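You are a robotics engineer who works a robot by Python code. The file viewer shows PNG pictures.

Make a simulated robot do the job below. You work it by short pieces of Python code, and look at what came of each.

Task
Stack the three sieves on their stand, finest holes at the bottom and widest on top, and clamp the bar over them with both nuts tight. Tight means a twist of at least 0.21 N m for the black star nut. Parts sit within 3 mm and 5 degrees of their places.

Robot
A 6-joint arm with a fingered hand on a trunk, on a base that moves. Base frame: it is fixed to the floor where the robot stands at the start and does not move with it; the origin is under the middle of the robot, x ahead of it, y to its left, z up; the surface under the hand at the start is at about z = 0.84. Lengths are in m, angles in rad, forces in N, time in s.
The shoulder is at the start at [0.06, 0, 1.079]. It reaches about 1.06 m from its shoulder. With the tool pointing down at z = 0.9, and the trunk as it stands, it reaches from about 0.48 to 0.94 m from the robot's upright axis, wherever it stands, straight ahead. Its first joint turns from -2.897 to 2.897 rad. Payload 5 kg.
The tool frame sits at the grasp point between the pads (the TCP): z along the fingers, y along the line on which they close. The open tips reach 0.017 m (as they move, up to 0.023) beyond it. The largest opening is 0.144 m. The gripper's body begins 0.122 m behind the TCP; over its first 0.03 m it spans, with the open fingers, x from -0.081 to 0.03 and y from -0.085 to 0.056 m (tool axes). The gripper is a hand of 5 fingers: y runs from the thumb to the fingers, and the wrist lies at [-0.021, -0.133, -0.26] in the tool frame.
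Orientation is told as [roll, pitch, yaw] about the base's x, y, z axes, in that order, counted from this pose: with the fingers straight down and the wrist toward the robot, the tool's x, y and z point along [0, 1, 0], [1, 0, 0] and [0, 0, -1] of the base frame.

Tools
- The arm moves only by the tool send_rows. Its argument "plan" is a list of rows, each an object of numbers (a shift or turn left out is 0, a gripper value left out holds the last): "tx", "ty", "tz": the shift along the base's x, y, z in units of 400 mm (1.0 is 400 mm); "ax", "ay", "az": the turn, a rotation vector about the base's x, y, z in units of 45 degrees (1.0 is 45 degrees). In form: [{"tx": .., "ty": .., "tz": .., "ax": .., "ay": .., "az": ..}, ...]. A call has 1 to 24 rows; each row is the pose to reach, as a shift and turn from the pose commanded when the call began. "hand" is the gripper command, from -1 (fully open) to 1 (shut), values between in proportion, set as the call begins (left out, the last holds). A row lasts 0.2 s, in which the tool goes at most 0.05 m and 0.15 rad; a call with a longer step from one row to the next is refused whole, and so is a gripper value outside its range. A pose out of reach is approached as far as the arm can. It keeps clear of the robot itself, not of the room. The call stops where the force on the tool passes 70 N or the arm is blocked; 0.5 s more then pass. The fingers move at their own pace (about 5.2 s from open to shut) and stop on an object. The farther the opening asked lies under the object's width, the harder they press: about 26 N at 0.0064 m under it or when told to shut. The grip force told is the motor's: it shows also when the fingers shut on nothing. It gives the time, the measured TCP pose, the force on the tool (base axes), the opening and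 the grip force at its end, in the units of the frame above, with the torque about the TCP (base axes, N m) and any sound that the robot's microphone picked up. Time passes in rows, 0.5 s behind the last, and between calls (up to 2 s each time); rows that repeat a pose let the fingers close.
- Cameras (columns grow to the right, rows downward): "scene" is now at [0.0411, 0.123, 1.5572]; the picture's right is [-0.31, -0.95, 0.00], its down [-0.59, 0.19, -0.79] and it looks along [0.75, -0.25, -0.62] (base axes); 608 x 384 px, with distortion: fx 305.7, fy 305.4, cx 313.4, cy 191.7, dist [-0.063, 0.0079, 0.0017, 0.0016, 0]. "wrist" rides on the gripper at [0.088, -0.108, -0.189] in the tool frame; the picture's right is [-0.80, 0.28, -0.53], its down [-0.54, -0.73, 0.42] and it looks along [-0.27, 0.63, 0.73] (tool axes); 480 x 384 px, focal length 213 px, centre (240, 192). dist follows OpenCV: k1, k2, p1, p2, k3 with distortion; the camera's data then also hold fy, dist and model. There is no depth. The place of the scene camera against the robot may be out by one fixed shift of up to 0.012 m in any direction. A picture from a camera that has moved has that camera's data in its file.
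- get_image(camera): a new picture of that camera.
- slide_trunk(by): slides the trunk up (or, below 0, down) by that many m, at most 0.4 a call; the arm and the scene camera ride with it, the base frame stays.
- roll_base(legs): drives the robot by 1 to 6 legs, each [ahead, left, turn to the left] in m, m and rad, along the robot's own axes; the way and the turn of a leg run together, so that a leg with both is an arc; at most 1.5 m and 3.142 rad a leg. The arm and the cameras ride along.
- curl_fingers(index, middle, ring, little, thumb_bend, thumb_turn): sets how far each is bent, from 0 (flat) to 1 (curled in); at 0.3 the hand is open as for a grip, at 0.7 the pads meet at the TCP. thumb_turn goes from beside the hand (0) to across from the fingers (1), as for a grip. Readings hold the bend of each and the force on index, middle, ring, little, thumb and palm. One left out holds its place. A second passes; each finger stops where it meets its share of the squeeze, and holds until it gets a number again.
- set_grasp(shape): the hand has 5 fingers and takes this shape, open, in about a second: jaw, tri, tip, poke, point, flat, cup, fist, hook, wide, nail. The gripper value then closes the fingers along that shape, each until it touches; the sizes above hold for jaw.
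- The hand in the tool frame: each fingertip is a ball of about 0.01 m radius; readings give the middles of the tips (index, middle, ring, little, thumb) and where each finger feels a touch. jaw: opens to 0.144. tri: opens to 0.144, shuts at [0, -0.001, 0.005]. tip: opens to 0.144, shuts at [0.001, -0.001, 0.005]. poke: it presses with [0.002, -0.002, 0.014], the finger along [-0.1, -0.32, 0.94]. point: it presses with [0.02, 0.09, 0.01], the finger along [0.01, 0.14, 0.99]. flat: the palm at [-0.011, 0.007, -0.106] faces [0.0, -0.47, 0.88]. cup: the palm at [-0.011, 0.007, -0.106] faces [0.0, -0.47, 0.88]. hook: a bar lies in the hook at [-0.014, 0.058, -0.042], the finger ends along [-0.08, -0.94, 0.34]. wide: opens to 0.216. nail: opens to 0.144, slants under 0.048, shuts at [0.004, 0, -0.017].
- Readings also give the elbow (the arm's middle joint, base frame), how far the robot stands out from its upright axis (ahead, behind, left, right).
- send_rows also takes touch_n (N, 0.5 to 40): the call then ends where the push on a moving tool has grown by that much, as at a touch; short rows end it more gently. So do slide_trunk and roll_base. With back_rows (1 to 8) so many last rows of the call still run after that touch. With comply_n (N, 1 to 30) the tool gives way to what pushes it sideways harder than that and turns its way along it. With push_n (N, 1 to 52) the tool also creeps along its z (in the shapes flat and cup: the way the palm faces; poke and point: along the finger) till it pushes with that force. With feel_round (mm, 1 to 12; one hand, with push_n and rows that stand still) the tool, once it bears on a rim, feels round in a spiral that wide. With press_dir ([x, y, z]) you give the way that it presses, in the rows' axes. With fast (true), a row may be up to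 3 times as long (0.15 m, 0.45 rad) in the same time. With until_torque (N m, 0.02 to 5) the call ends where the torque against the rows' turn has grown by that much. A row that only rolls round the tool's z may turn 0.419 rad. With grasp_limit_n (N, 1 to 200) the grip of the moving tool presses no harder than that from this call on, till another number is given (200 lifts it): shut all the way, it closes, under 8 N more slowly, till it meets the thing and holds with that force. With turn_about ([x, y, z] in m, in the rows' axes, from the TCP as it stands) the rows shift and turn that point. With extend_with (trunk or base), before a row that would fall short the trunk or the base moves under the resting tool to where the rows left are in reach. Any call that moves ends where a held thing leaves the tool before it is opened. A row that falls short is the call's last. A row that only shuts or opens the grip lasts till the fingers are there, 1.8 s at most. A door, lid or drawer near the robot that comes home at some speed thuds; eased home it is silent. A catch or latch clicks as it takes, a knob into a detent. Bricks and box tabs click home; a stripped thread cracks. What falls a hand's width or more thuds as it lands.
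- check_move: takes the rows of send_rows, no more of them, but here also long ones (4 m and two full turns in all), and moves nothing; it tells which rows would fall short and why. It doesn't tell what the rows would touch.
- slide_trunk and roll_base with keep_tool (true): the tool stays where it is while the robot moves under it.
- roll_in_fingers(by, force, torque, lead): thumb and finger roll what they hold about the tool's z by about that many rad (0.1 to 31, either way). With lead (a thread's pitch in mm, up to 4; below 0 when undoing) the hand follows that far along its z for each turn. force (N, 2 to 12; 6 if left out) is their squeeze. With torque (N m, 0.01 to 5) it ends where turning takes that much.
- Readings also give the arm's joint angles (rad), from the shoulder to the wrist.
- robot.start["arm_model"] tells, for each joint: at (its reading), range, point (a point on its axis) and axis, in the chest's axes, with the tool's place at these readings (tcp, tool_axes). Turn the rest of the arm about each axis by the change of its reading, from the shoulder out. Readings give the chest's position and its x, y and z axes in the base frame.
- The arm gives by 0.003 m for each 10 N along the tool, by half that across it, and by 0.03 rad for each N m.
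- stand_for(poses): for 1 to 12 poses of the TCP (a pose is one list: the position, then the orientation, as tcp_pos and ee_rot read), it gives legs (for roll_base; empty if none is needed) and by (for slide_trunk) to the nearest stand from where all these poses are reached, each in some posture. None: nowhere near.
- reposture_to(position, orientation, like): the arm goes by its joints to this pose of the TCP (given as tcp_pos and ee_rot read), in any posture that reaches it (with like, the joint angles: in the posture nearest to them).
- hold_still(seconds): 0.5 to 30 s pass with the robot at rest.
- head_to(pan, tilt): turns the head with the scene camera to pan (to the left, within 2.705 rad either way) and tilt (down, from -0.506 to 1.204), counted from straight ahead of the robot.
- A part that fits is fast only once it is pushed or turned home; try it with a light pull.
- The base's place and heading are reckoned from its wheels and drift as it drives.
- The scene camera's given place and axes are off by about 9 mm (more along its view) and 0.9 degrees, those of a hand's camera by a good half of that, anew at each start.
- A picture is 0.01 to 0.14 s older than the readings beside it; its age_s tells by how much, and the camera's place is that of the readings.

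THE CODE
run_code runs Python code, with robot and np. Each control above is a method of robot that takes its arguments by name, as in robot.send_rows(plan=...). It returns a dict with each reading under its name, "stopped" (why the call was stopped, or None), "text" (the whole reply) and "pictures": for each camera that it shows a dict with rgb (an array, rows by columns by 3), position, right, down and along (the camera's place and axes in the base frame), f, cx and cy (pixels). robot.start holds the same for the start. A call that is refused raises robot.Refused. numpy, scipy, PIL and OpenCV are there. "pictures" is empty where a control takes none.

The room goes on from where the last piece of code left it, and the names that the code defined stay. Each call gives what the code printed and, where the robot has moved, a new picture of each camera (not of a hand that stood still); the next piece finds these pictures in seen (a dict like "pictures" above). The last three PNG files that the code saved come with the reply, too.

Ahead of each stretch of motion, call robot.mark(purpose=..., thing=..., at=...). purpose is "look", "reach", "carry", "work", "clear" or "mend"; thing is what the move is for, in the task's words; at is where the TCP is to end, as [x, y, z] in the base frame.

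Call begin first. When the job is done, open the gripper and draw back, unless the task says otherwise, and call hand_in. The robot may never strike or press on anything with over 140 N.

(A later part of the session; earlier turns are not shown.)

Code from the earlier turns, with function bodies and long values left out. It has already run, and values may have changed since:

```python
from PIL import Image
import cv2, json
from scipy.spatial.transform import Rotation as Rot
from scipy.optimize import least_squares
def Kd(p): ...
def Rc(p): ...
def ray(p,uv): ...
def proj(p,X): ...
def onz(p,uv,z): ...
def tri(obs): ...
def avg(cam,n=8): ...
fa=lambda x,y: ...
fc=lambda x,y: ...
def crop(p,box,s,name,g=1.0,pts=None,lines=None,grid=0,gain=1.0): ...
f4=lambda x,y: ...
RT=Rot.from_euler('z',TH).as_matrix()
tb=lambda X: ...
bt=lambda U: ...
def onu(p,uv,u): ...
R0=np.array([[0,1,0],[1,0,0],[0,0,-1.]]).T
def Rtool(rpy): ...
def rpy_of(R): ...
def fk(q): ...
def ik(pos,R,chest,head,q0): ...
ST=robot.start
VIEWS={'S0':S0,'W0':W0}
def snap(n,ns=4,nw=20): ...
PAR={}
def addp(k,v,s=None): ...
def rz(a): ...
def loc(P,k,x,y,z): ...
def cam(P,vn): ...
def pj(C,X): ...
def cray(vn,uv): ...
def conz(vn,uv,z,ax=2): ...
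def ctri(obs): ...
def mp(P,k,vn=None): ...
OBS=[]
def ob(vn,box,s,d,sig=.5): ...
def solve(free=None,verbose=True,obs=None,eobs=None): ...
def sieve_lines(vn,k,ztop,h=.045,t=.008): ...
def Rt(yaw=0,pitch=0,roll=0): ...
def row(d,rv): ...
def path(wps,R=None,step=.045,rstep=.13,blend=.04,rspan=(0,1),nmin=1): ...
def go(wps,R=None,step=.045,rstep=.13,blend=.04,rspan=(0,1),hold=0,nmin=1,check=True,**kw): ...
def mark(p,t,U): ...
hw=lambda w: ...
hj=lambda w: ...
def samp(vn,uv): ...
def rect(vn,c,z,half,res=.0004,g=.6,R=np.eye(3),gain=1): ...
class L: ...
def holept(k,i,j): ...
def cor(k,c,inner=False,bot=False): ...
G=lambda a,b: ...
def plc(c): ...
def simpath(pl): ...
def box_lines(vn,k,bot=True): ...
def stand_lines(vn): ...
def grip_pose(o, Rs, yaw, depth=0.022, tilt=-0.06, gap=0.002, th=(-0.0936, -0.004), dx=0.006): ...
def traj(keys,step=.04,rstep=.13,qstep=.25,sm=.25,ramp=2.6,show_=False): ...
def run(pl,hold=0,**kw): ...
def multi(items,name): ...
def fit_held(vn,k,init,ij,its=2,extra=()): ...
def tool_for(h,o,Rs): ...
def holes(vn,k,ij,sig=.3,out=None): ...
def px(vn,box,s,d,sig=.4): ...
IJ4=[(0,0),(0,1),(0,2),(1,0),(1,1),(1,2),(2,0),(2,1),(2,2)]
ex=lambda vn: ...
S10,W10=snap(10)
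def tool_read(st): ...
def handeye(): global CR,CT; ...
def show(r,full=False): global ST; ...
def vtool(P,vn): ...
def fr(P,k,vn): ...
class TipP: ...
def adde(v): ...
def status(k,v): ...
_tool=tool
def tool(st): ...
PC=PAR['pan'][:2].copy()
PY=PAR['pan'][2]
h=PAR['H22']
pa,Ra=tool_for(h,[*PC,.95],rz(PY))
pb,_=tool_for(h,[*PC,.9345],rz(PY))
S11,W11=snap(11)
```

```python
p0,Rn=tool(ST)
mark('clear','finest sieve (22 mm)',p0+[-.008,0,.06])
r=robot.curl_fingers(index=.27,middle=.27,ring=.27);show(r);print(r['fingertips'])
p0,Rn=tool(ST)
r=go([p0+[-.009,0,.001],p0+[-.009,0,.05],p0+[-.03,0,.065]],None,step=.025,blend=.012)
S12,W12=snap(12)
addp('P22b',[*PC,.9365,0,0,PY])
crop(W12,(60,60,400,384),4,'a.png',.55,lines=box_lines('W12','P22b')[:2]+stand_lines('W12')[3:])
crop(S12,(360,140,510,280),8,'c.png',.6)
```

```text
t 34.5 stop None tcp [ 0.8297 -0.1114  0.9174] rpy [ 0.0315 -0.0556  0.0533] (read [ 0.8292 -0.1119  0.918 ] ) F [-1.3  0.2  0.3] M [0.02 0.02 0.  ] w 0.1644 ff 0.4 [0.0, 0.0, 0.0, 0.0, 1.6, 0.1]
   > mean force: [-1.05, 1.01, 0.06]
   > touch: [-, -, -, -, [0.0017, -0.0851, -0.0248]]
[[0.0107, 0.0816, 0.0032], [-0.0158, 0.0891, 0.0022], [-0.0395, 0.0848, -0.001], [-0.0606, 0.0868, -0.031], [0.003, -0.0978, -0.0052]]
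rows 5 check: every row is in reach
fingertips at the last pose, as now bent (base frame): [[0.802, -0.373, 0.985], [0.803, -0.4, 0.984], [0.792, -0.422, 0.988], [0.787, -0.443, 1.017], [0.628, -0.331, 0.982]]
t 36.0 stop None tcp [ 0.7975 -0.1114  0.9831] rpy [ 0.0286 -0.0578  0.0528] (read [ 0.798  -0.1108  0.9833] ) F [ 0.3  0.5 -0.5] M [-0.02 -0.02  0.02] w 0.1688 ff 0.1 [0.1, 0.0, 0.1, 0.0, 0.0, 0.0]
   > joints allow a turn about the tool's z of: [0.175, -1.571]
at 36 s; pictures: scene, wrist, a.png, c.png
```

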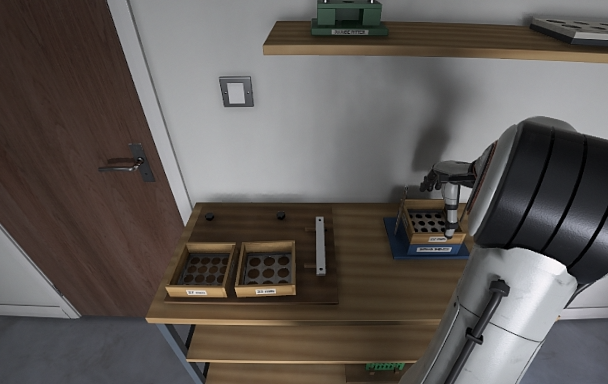

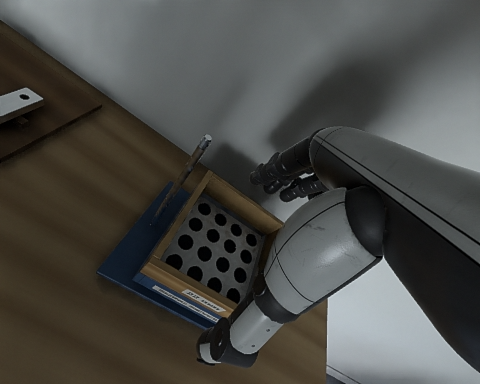

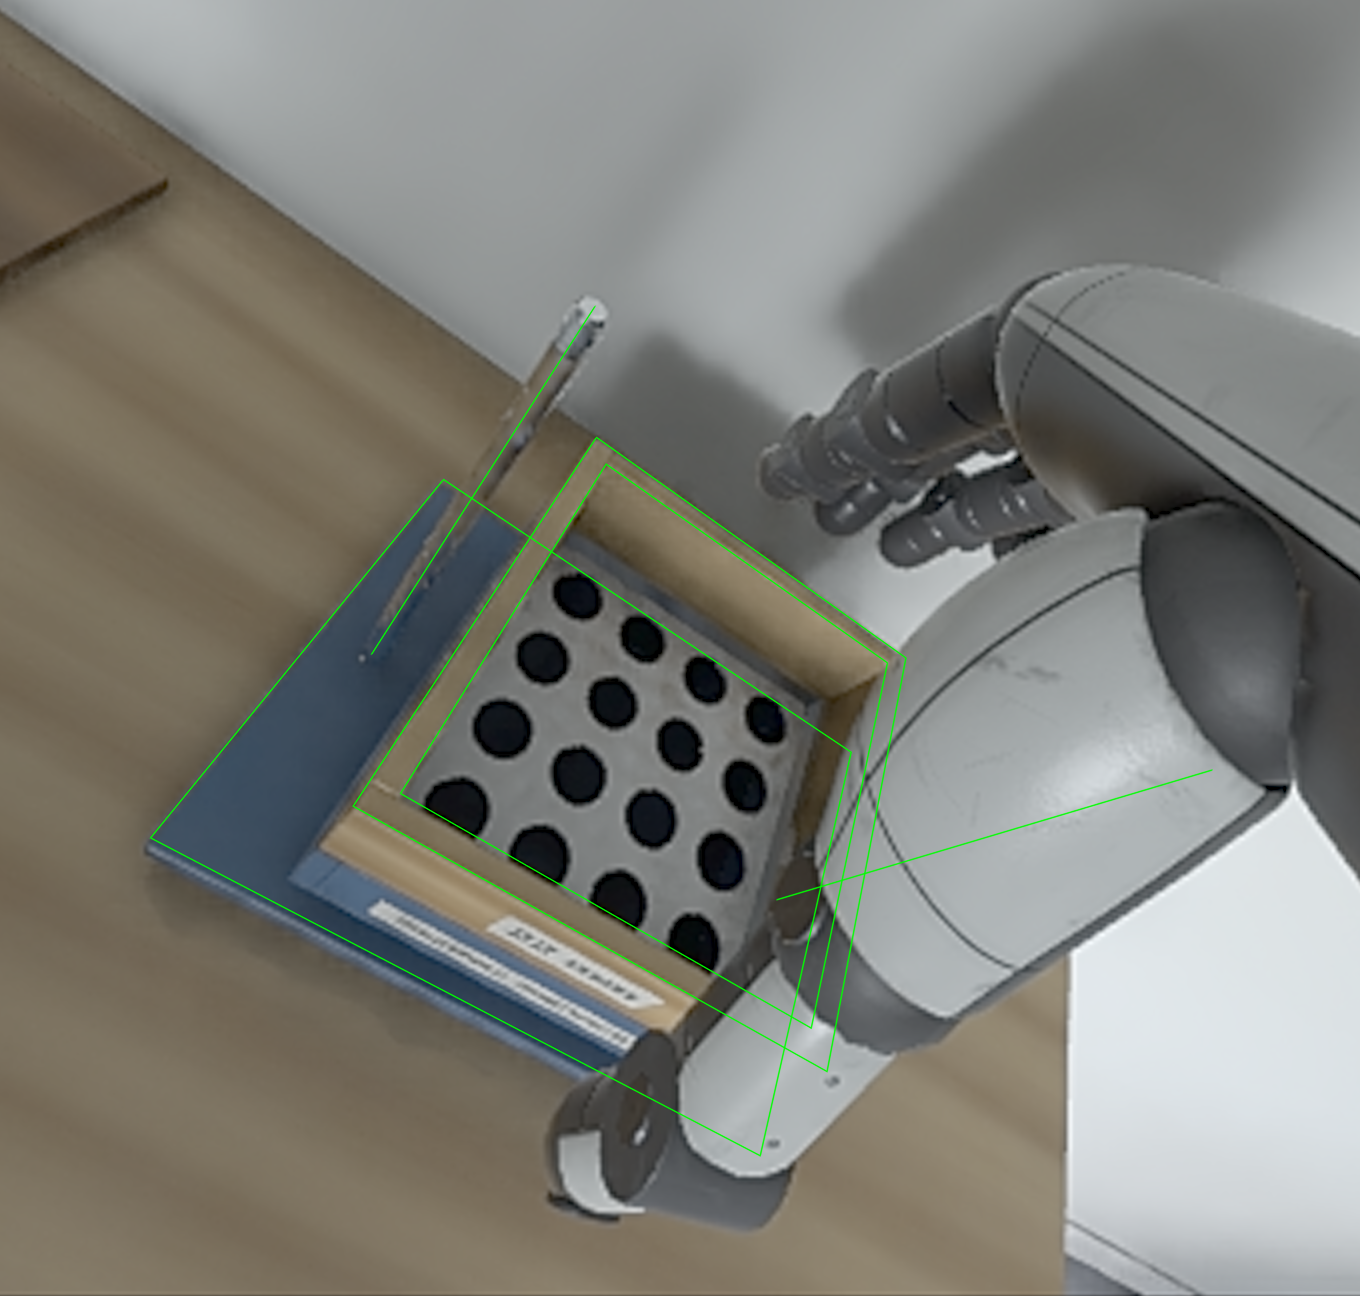

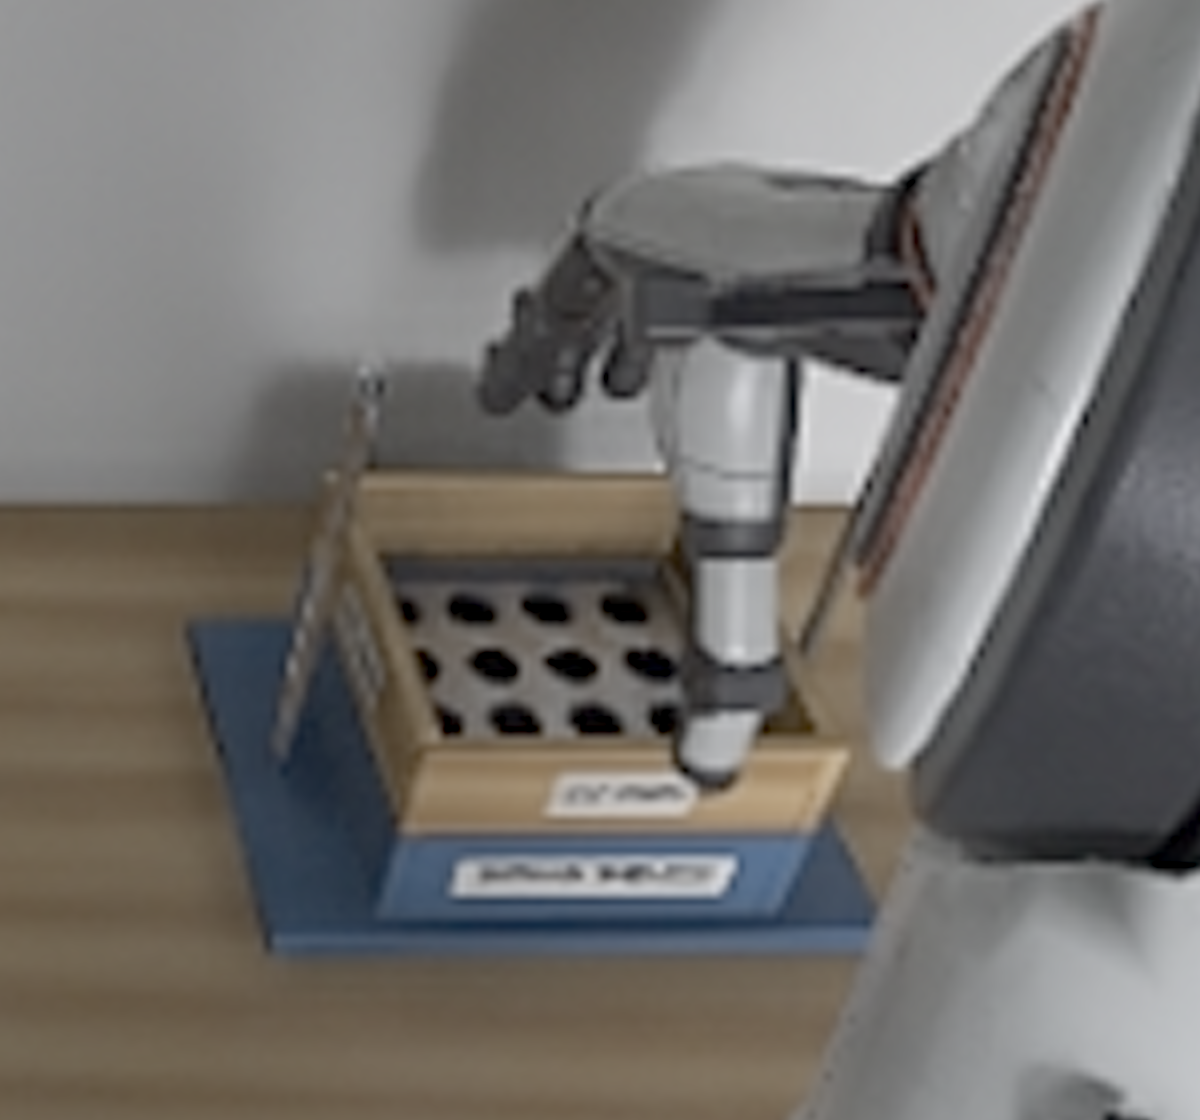

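```python
holes('W12','P22b',G(range(3),range(4)),.2)
ob('W12',(60,60),4,{cor('P22b','FL'):(353,808),cor('P22b','BL'):(596,439),plc('FL'):(145,843),'rodLt':(591,311)},.45)
ob('W11',(60,60),4,{plc('FL'):(52,910),'rodLt':(702,94)},.45);adde('W12');adde('W11')
solve(['P22b','eW12'])
o,Rs=fr(PAR,'s27','W2');th=(-.0926,-.003)
p1,Rg=grip_pose(o,Rs,.02,depth=.012,gap=.005,th=th);p2,_=grip_pose(o,Rs,.02,depth=.022,gap=0,th=th)
mark('reach','middle sieve (27 mm)',p2)
pl=traj([([.66,-.11,1.0],None),([.665,.12,1.02],None),([.68,.44,1.0],Rg),(p1+[0,0,.05],Rg)],step=.047,qstep=.3,show_=True)
```

```text
W12 P22b [10.4667  0.1617] [10.6   0.25]
cost 265.4 n 660
P22b [ 0.8185 -0.1185  0.9382 -0.005   0.0022  0.0038] +- [0.0005 0.0004 0.0008 0.0047 0.0051 0.0025]
  res S0 s32BL [1.2 0.2]
  res W0 s32FR [1.7 0.2]
  res W0 s22FR [1.2 0.1]
  res S0 rodLt [-0.5 -1.2]
  res S1 s22FR [-1.   1.1]
  res W1 s22FR [ 1.1 -0.5]
  res W1 barFL [-0.3 -1. ]
  res W2 s22:BRib [-1.2 -0.1]
  res W2 s22:FLb [-1.1 -0.2]
  res W6 P22:FL [-1.5 -0.1]
  res S6 P22:FL [ 1.1 -0.8]
  res W9 panBL [-0.8 -0.3]
  res W9 pan:FRi [ 0.2 -0.9]
  res W9 pan:FLi [-0.5  1. ]
  res W11 pan:plFL [ 0.7 -1.2]
  res W11 rodLt [ 0.3 -1.3]
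rows 19 ikerr 0.0 shelf 0.19 qmin [-0.56 -0.33  0.    1.81 -1.15  0.43 -1.52] qmax [1.01 0.29 0.   2.39 0.65 0.76 1.38]
[ 0.78  -0.111  0.985] [ 0.03 -0.06  0.05]
[ 0.744 -0.111  0.99 ] [ 0.03 -0.06  0.05]
[ 0.699 -0.106  0.996] [ 0.03 -0.06  0.05]
[ 0.669 -0.074  1.002] [ 0.03 -0.06  0.05]
[ 0.663 -0.028  1.007] [ 0.03 -0.06  0.05]
[0.663 0.018 1.011] [ 0.03 -0.06  0.05]
[0.664 0.064 1.014] [ 0.03 -0.06  0.05]
[0.665 0.11  1.016] [ 0.03 -0.06  0.05]
[0.667 0.148 1.016] [ 0.02 -0.06  0.05]
[0.668 0.184 1.015] [ 0.02 -0.06  0.05]
[0.67  0.219 1.013] [ 0.02 -0.06  0.04]
[0.672 0.261 1.011] [ 0.02 -0.06  0.04]
[0.674 0.307 1.008] [ 0.01 -0.06  0.04]
[0.676 0.353 1.004] [ 0.01 -0.06  0.03]
[0.677 0.399 0.999] [ 0.   -0.06  0.03]
[0.678 0.444 0.989] [ 0.   -0.06  0.03]
[0.677 0.486 0.968] [ 0.   -0.06  0.03]
[0.676 0.515 0.948] [ 0.   -0.06  0.03]
[0.675 0.53  0.938] [ 0.   -0.06  0.03]
at 36 s; pictures: none, as the robot has not moved
```

```python
import inspect
_solve=solve
def solve(free=None,verbose=True,obs=None,eobs=None,views=()):
    _solve(free,False,obs,eobs)
    if verbose:
        for k in (verbose if verbose is not True else (free or [k for k in PAR if k[0]!='e'])): print(k,PAR[k])
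    for vn,k,uv,sg in (OBS if obs is None else obs):
        if vn in views:
            e=pj(cam(PAR,vn),mp(PAR,k,vn))[0]-uv
            if np.abs(e).max()>1.5*sg: print('  res',vn,k,e.round(1))
r=run(pl,hand=hw(.165));print(r['fingertips'],r['bend'])
S13,W13=snap(13)
holes('W13','s27',G(range(3),range(3)),.25);adde('W13');solve(['eW13'],views=['W13'])
crop(W13,(0,0,480,384),3,'a.png',.55,lines=box_lines('W13','s27')[:2]+box_lines('W13','s32')[:2],pts=[pj(cam(PAR,'W13'),mp(PAR,k))[0] for k in['nutL','nutR']])
crop(S13,(360,140,510,280),8,'c.png',.6)
```

```text
t 40.9 stop None tcp [0.6764 0.5306 0.9367] rpy [ 0.002  -0.0588  0.0234] (read [0.6769 0.5315 0.9371] ) F [ 0.9 -0.1  0.6] M [0.   0.   0.01] w 0.164 ff 0.0 [0.0, 0.0, 0.1, 0.1, 0.0, 0.0]
   > joints allow a turn about the tool's z of: [3.142, -0.524]
[[0.009, 0.0915, -0.0011], [-0.0159, 0.0918, -0.0003], [-0.0394, 0.0937, -0.0066], [-0.0608, 0.0903, -0.0347], [-0.0004, -0.0928, -0.003]] [0.27, 0.26, 0.26, 0.21, 0.08, 0.97]
W13 s27 [13.2556  0.1422] [13.3   0.23]
eW13 [ 0.      0.0002 -0.      0.0002 -0.0001  0.0003]
at 41 s; pictures: scene, wrist, a.png, c.png
```

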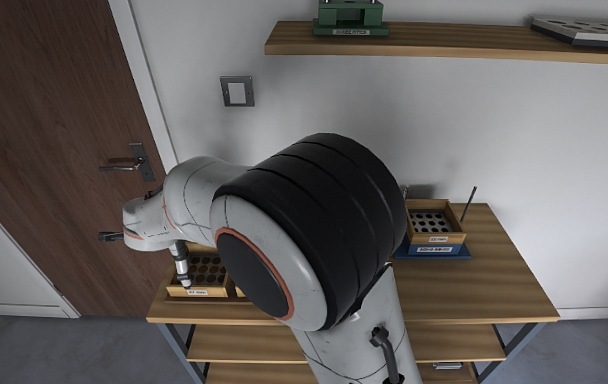

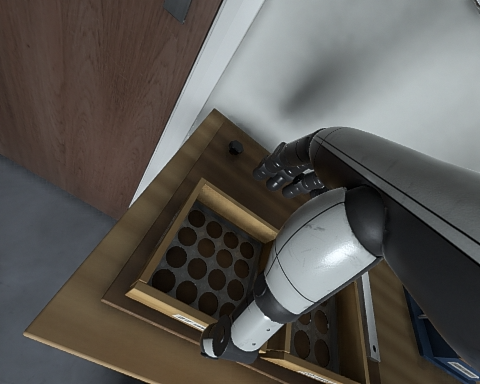

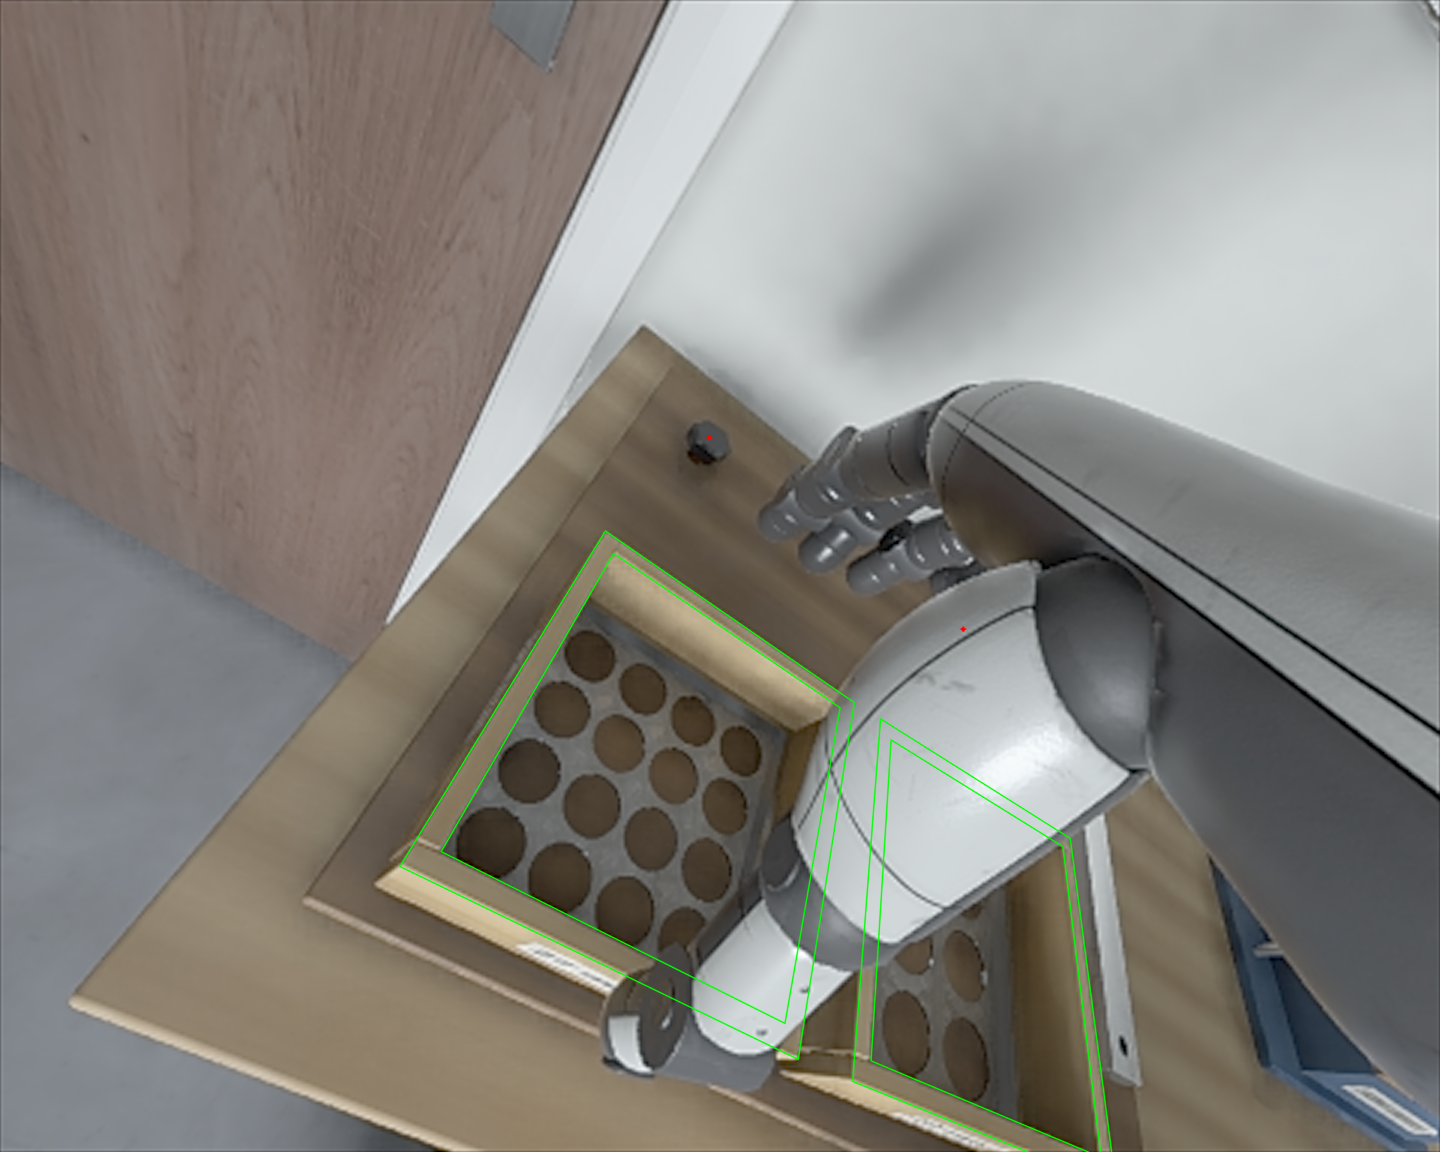

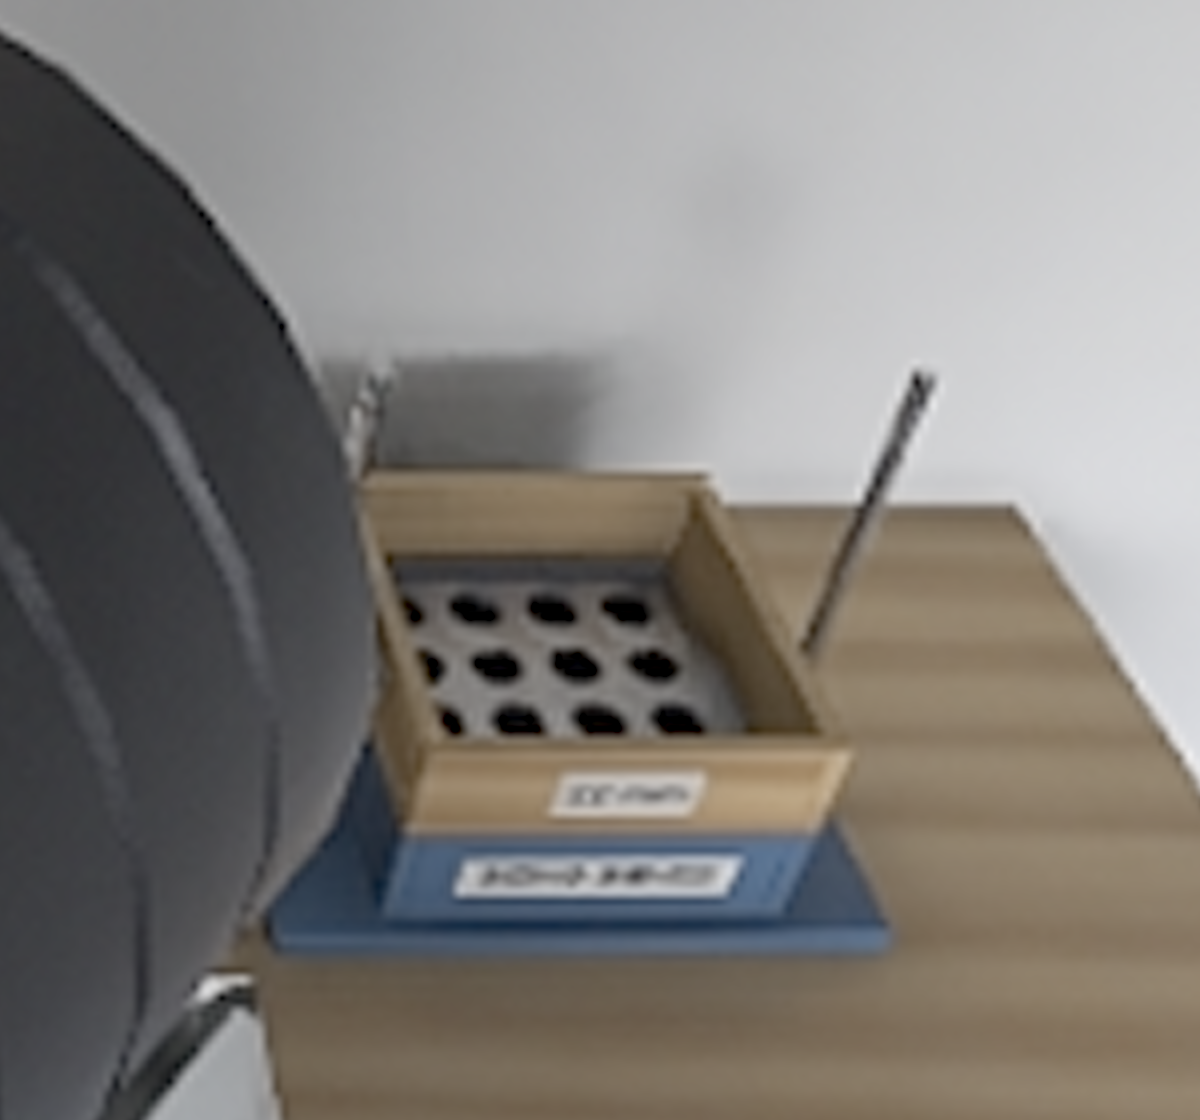

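```python
ST['fix']=vtool(PAR,'W13')
p2,_=grip_pose(o,Rs,.02,depth=.022,gap=-.001,th=th)
r=go([p1,p2],Rg,step=.02,blend=.01,rspan=(0,.5),check=False)
r=robot.curl_fingers(index=.45,middle=.45,ring=.45);show(r);print(r['bend'],r['fingertips'])
S14,W14=snap(14)
h=fit_held('W14','H27',[-.010,-.005,.02,0,.06,-.03],IJ4,3)
crop(W14,(60,60,400,384),4,'a.png',.55,lines=box_lines('W14','H27'))
```

```text
t 42.3 stop None tcp [0.6814 0.5295 0.8765] rpy [-0.0039 -0.064   0.0252] (read [0.6817 0.5305 0.8769] ) F [-0.9 -0.2  0.2] M [-0.04 -0.03 -0.01] w 0.164 ff 0.1 [0.0, 0.0, 0.0, 0.0, 1.0, 0.0]
   > touch: [-, -, -, -, [-0.0007, -0.0818, -0.0233]]
   > joints allow a turn about the tool's z of: [3.142, -0.524]
t 44.2 stop None tcp [0.6827 0.5288 0.8768] rpy [-0.0022 -0.072   0.0247] (read [0.6827 0.5307 0.8781] ) F [-0.4 -0.8  1.2] M [ 0.06 -0.27  0.  ] w 0.1536 ff 12.7 [5.9, 1.3, 6.3, 0.1, 12.3, 0.1]
   > mean force: [0.13, -0.03, 0.66]
   > touch: [[0.0107, 0.0645, -0.0165], [-0.0159, 0.0621, 0.0028], [-0.0396, 0.0602, -0.002], -, [0.0026, -0.0859, -0.024]]
[0.37, 0.37, 0.38, 0.21, 0.0, 0.96] [[0.0087, 0.0715, 0.0047], [-0.0165, 0.0706, 0.0038], [-0.0402, 0.0683, -0.0001], [-0.0608, 0.0903, -0.0347], [0.0028, -0.0963, -0.0045]]
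W14 H27 [13.2     0.1389] [13.3   0.24]
W14 H27 [13.2444  0.12  ] [13.3   0.19]
W14 H27 [13.2444  0.1178] [13.3   0.17]
W14 H27 [-0.0112 -0.0042  0.0213  0.0011  0.0793 -0.0341] res [0.1 0.1 0.  0.1 0.  0.  0.  0.  0. ]
at 44 s; pictures: scene, wrist, a.png
```

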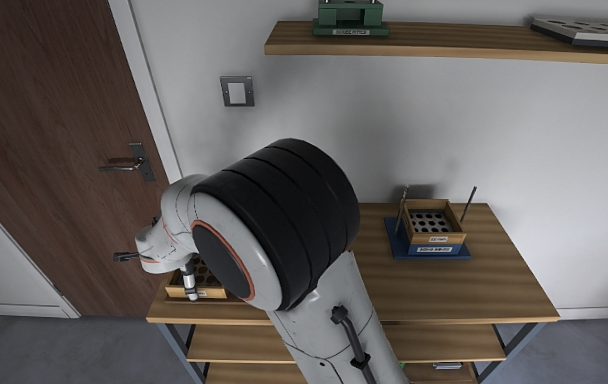

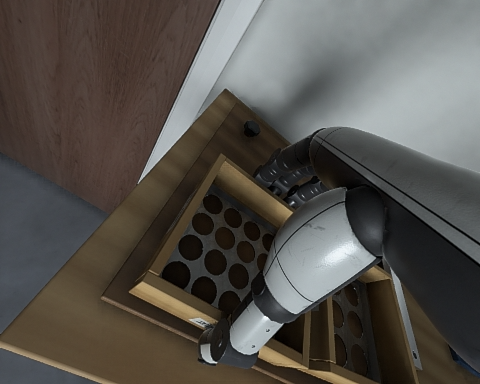

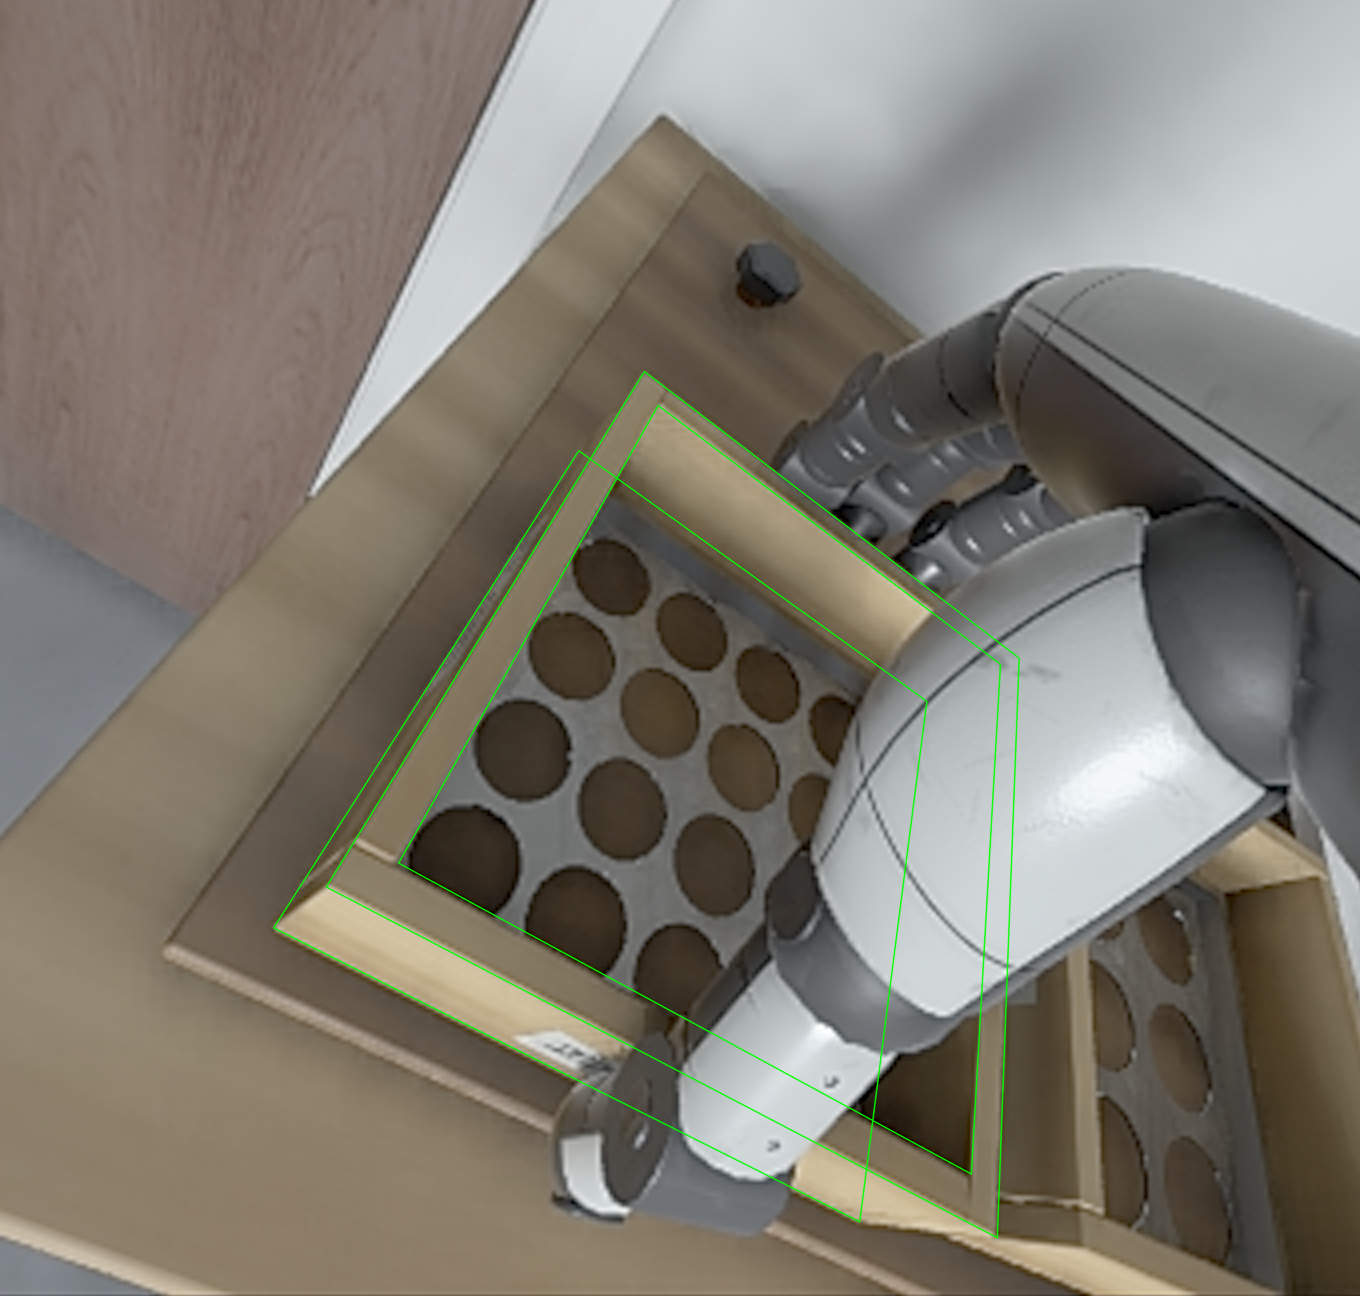

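```python
PC=np.array([.8184,-.1182]);PY=.005
mark('carry','middle sieve (27 mm)',tool_for(h,[*PC,.98],rz(PY))[0])
p0,_=tool(ST);t0=np.array(ST['touch'][4])
r=go([p0+[0,0,.07],p0+[0,-.025,.085]],None,step=.028,blend=.02,check=False)
ok=r['stopped'] is None and r['touch'][4] is not None and np.abs(np.array(r['touch'][4])-t0).max()<.003 and r['finger_force']>10
if ok:
    pl=traj([tool_for(h,[.675,.16,1.01],rz(PY)),tool_for(h,[.675,-.02,1.015],rz(PY)),tool_for(h,[.675,PC[1],1.015],rz(PY)),tool_for(h,[*PC,1.004],rz(PY))],step=.037,qstep=.25,show_=True)
```

```text
t 45.9 stop None tcp [0.6837 0.5036 0.964 ] rpy [-0.003  -0.066   0.0269] (read [0.6817 0.5055 0.9641] ) F [ 1.1  0.3 -1.9] M [-0.01 -0.01  0.  ] w 0.1538 ff 13.5 [5.7, 1.6, 6.2, 0.0, 13.4, 0.1]
   > touch: [[0.0104, 0.0629, 0.001], [-0.0155, 0.0623, 0.0036], [-0.0404, 0.0617, -0.0015], -, [0.002, -0.0865, -0.0242]]
   > joints allow a turn about the tool's z of: [3.142, -0.349]
rows 24 ikerr 0.0 shelf 0.18 qmin [-0.51 -0.24  0.    1.73 -1.11  0.3  -1.53] qmax [0.99 0.35 0.   2.4  0.71 0.74 1.28]
[0.684 0.49  0.965] [-0.   -0.07  0.03]
[0.684 0.462 0.967] [-0.   -0.07  0.03]
[0.685 0.427 0.97 ] [-0.   -0.07  0.03]
[0.685 0.391 0.973] [-0.   -0.07  0.03]
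[0.685 0.355 0.975] [-0.   -0.07  0.03]
[0.686 0.32  0.978] [-0.   -0.07  0.03]
[0.686 0.284 0.981] [-0.   -0.07  0.03]
[0.687 0.248 0.983] [-0.   -0.08  0.04]
[0.687 0.218 0.985] [-0.   -0.08  0.04]
[0.687 0.192 0.987] [-0.   -0.08  0.04]
[0.687 0.168 0.988] [-0.   -0.08  0.04]
[0.688 0.145 0.99 ] [-0.   -0.08  0.04]
[0.688 0.119 0.991] [-0.   -0.08  0.04]
[0.688 0.089 0.992] [-0.   -0.08  0.04]
[0.688 0.053 0.993] [-0.   -0.08  0.04]
[0.688 0.017 0.994] [-0.   -0.08  0.04]
[ 0.688 -0.018  0.994] [-0.   -0.08  0.04]
[ 0.688 -0.054  0.995] [-0.   -0.08  0.04]
[ 0.692 -0.09   0.994] [-0.   -0.08  0.04]
[ 0.719 -0.11   0.992] [-0.   -0.08  0.04]
[ 0.754 -0.113  0.99 ] [-0.   -0.08  0.04]
[ 0.79  -0.113  0.987] [-0.   -0.08  0.04]
[ 0.817 -0.114  0.985] [-0.   -0.08  0.04]
[ 0.831 -0.114  0.984] [-0.   -0.08  0.04]
at 46 s; pictures: scene, wrist
```

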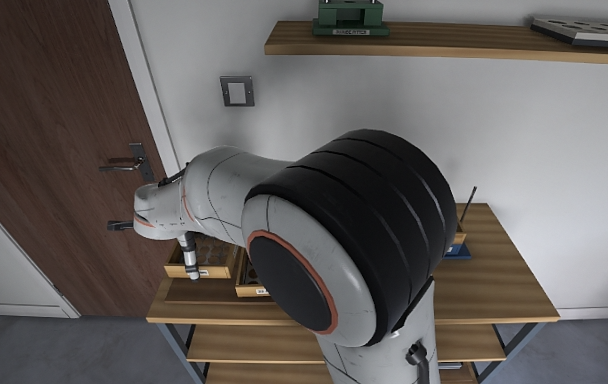

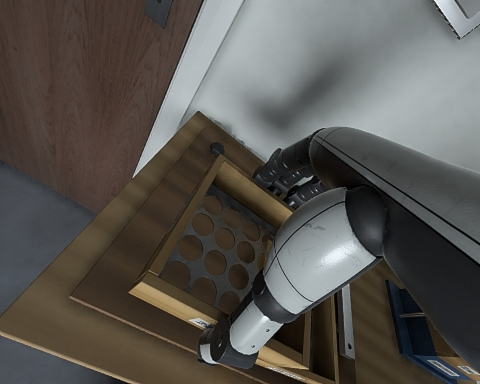

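```python
r=run(pl)
S15,W15=snap(15)
h=fit_held('W15','H27',h,IJ4,2)
crop(W15,(60,60,400,384),4,'a.png',.55,pts=[pj(cam(PAR,'W15'),mp(PAR,k,'W15'))[0] for k in['rodLt',plc('FL'),plc('FR'),plc('BL'),cor('H27','FL'),cor('H27','FR'),cor('H27','BL')]])
crop(S15,(360,140,510,280),8,'c.png',.6)
```

```text
t 51.7 stop None tcp [ 0.826  -0.1122  0.9825] rpy [-0.0004 -0.0713  0.0365] (read [ 0.8267 -0.1112  0.9818] ) F [ 0.9 -0.3 -1.8] M [-0.01 -0.01 -0.02] w 0.1538 ff 13.4 [5.6, 1.5, 6.2, 0.1, 13.6, 0.0]
   > touch: [[0.0095, 0.0629, 0.0009], [-0.0154, 0.0619, 0.0028], [-0.039, 0.0603, -0.0018], -, [0.0021, -0.0867, -0.0244]]
   > joints allow a turn about the tool's z of: [0.175, -1.571]
W15 H27 [12.8333  0.2856] [13.2   0.49]
W15 H27 [12.8333  0.3222] [13.2   0.68]
W15 H27 [-0.0114 -0.0042  0.0226  0.0066  0.0989 -0.0278] res [0.2 0.1 0.3 0.3 0.1 0.1 0.1 0.5 0.8]
at 52 s; pictures: scene, wrist, a.png, c.png
```

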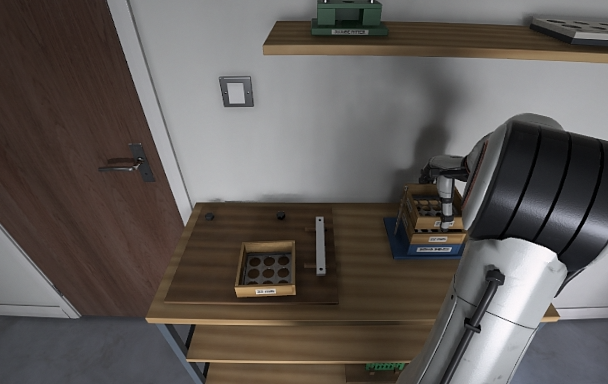

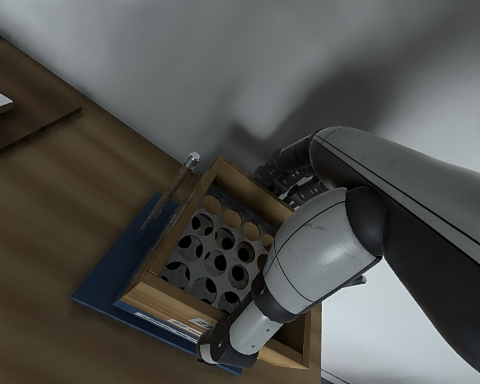

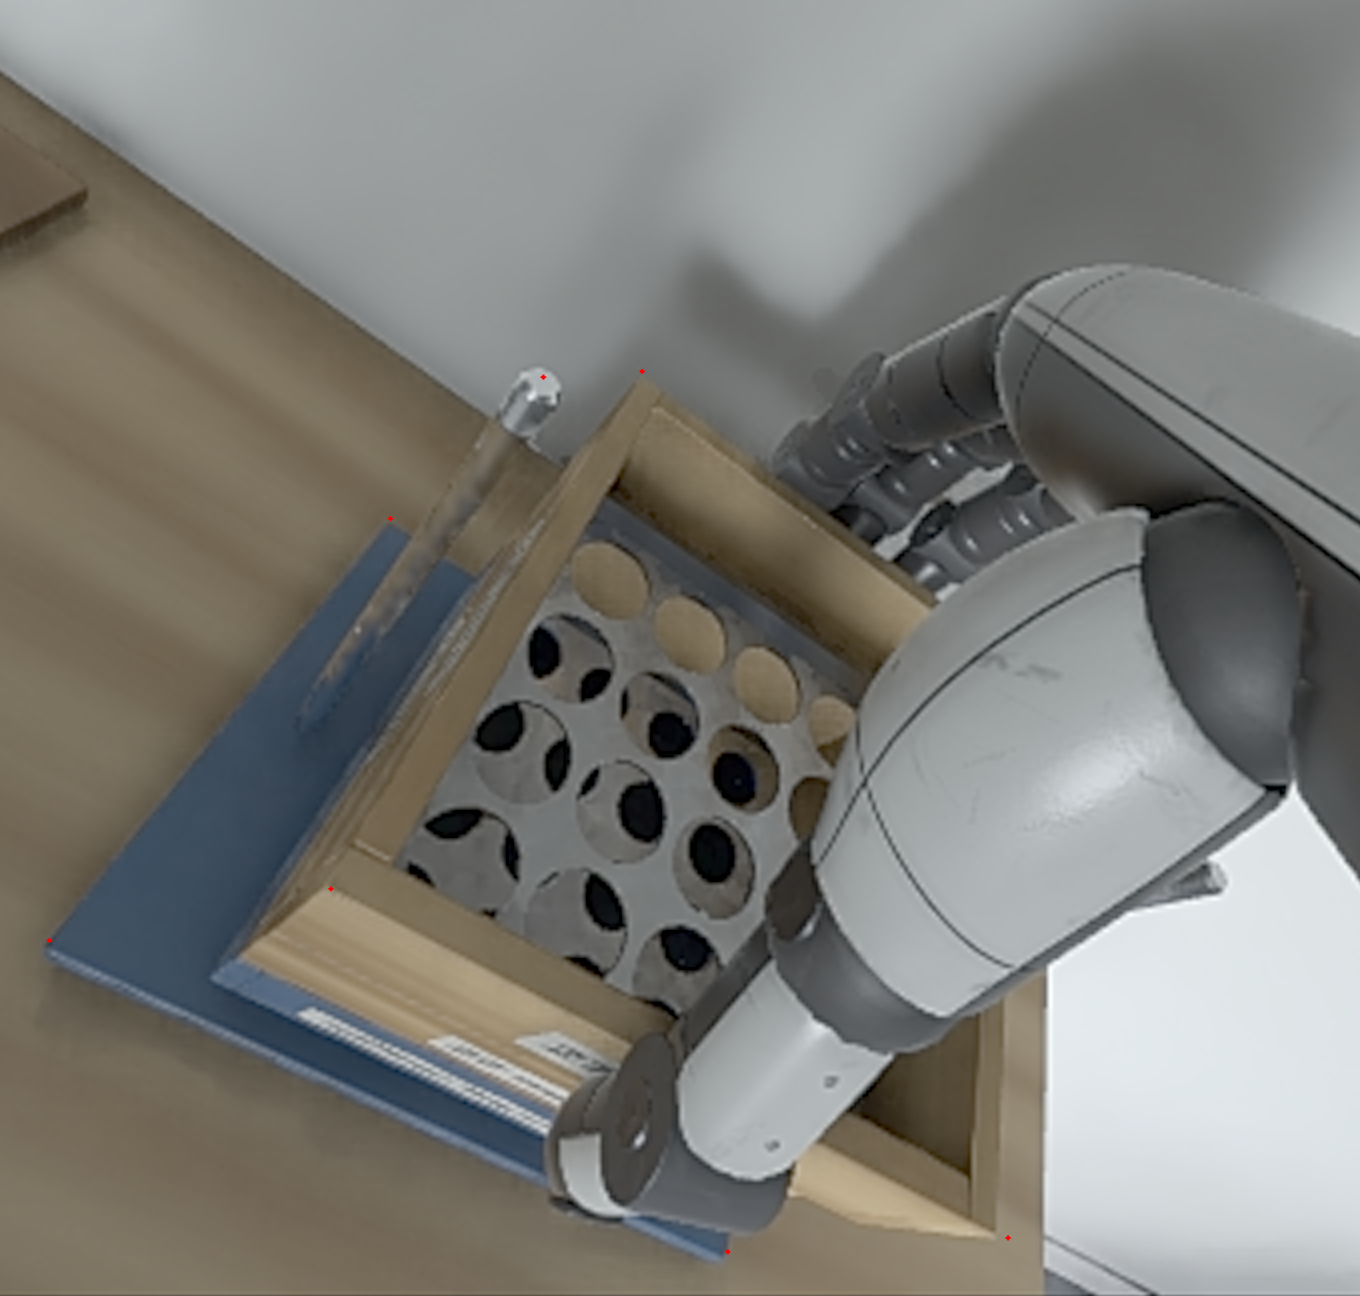

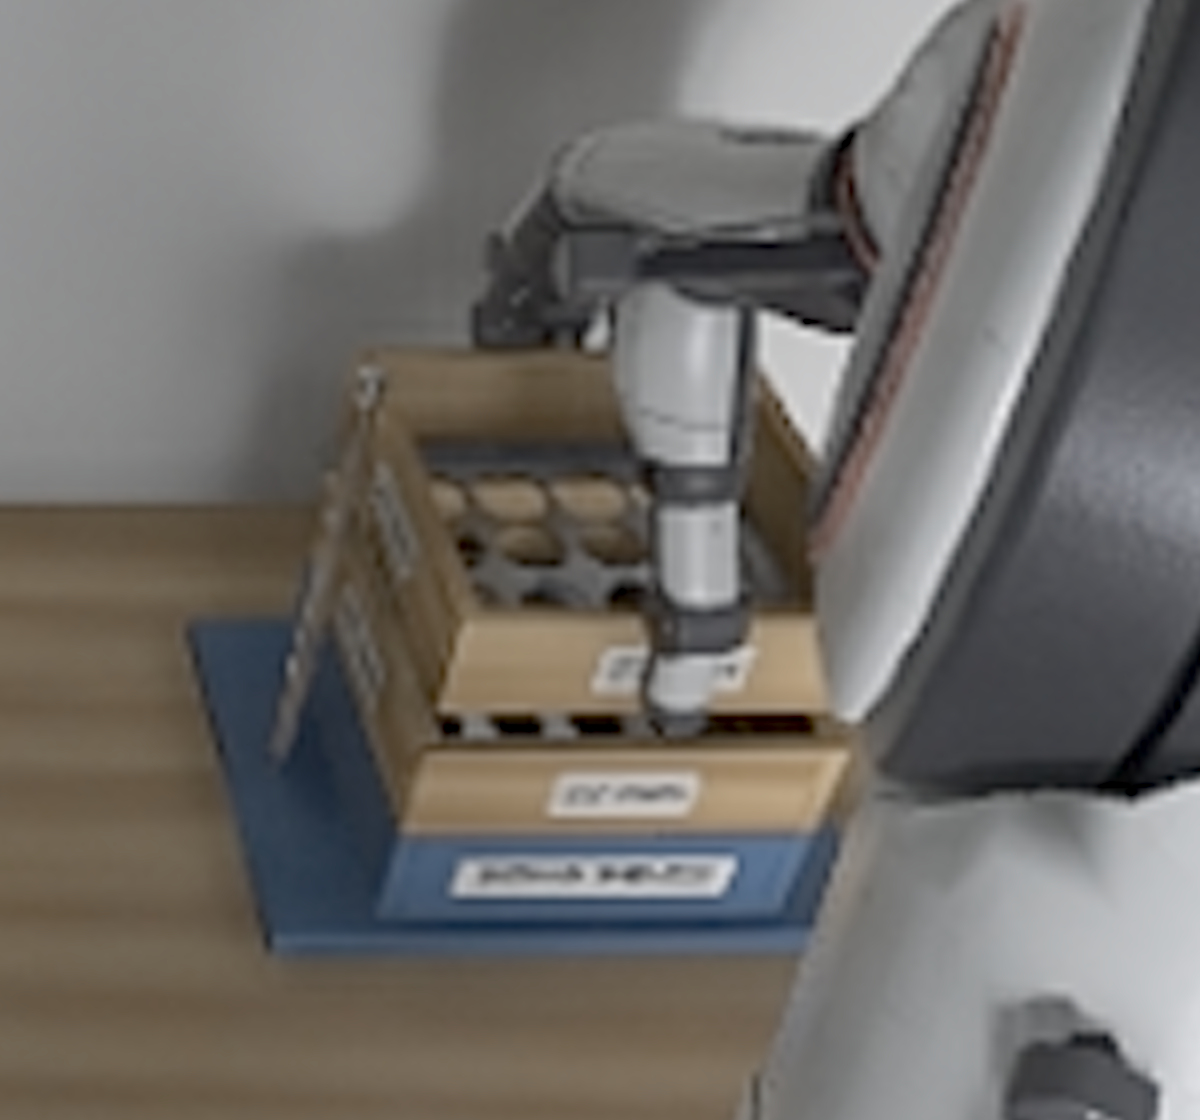

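```python
holes('W15','H27',IJ4[:3],.25)
ob('W15',(60,60),4,{cor('H27','FL'):(323,889),cor('H27','FR'):(996,1239),cor('H27','BL'):(643,374),cor('H27','BL',True):(657,407),cor('H27','FL',True):(396,864),cor('H27','FR',True):(970,1176),'rodLt':(541,381),'rodRt':(1219,876),plc('FL'):(46,944),plc('FR'):(724,1255),plc('BL'):(389,520)},.4)
adde('W15');solve(['H27','eW15'],views=['W15']);status('H27','W15');h=PAR['H27']
ST['fix']=vtool(PAR,'W15')
pa,Ra=tool_for(h,[*PC,.998],rz(PY));pb,_=tool_for(h,[*PC,.991],rz(PY))
r=go([pa,pb],Ra,step=.008,blend=.003,rspan=(0,.5),check=False)
S16,W16=snap(16);status('H27','W16')
def patches(vn,keys,name,half=10,s=14,g=.55):
    C=cam(PAR,vn);ims=[];bx=[]
    for k in keys:
        q=pj(C,mp(PAR,k,vn))[0];x,y=int(round(q[0]))-half,int(round(q[1]))-half;bx.append((x,y))
        crop(VIEWS[vn],(x,y,x+2*half,y+2*half),s,'/tmp/t.bmp',g,pts=[q]);ims.append(np.array(Image.open('/tmp/t.bmp')))
    while len(ims)%5: ims.append(ims[0]*0)
    Image.fromarray(np.vstack([np.hstack(ims[i:i+5]) for i in range(0,len(ims),5)])).save(name);return bx
def track(v0,v1,keys,half=7,sig=.3):
    # follow model points from a fitted view into a nearby view
    out=[]
    for k in keys:
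        a=pj(cam(PAR,v0),mp(PAR,k,v0))[0];b=pj(cam(PAR,v1),mp(PAR,k,v1))[0]
        g=np.stack(np.meshgrid(np.arange(-half,half+1.),np.arange(-half,half+1.)),-1);T_=samp(v0,a+g);T_=T_/T_.mean()
        def f(d): I=samp(v1,b+d+g);return (I/I.mean()-T_).ravel()
        d0=min([np.array([i,j],float) for i in range(-3,4) for j in range(-3,4)],key=lambda d:(f(d)**2).sum())
        s=least_squares(f,d0+.01,diff_step=None,x_scale=1,method='lm');out.append((v1,k,b+s.x,sig));print(k,s.x.round(2),round(float(np.sqrt((s.fun**2).mean())/T_.std()),2),end='; ')
    print();return out
STK=['rodLt',plc('FL'),plc('FR'),plc('BL')]
OBS+=track('W15','W16',STK+['rodRt']);adde('W16');solve(['eW16'],views=['W16']);status('H27','W16')
patches('W16',STK+['rodRt',cor('H27','FL'),cor('H27','FR'),cor('H27','BL')],'a.png')
```

```text
W15 H27 [12.5     0.4267] [12.5   0.54]
H27 [-0.0116 -0.004   0.0209  0.0022  0.0837 -0.0343]
eW15 [ 0.0011  0.0001 -0.     -0.0006  0.0001  0.0009]
H27 at [ 0.8142 -0.1166  1.0026] rpy [0.0022 0.0125 0.0032]
t 52.5 stop None tcp [ 0.8321 -0.1148  0.9696] rpy [ 0.0007 -0.0885  0.0376] (read [ 0.8317 -0.1131  0.9698] ) F [ 0.2 -0.5 -3.5] M [-0.   -0.05  0.03] w 0.1538 ff 13.2 [5.6, 1.5, 6.1, 0.0, 13.5, 0.1]
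   > touch: [[0.0106, 0.0635, 0.0012], [-0.0169, 0.0617, 0.003], [-0.0401, 0.0619, -0.0008], -, [0.0024, -0.0869, -0.024]]
   > joints allow a turn about the tool's z of: [0.175, -1.571]
H27 at [ 0.8189 -0.1193  0.9894] rpy [ 0.0045 -0.0047  0.0035]
rodLt [0.21 1.04] 0.45; pan:plFL [ 0.29 -0.04] 0.24; pan:plFR [ 0.66 -2.58] 2.68; pan:plBL [-1.87  1.19] 0.41; rodRt [-0.03  1.21] 0.65; 
eW16 [ 0.0003  0.0005  0.0005 -0.0002  0.0007 -0.0006]
  res W16 pan:plFR [-0.6  2.6]
  res W16 pan:plBL [ 2.  -0.9]
  res W16 rodRt [-0.1 -0.8]
H27 at [ 0.819  -0.1188  0.9898] rpy [ 0.0043 -0.004   0.003 ]
at 53 s; pictures: scene, wrist, a.png
```

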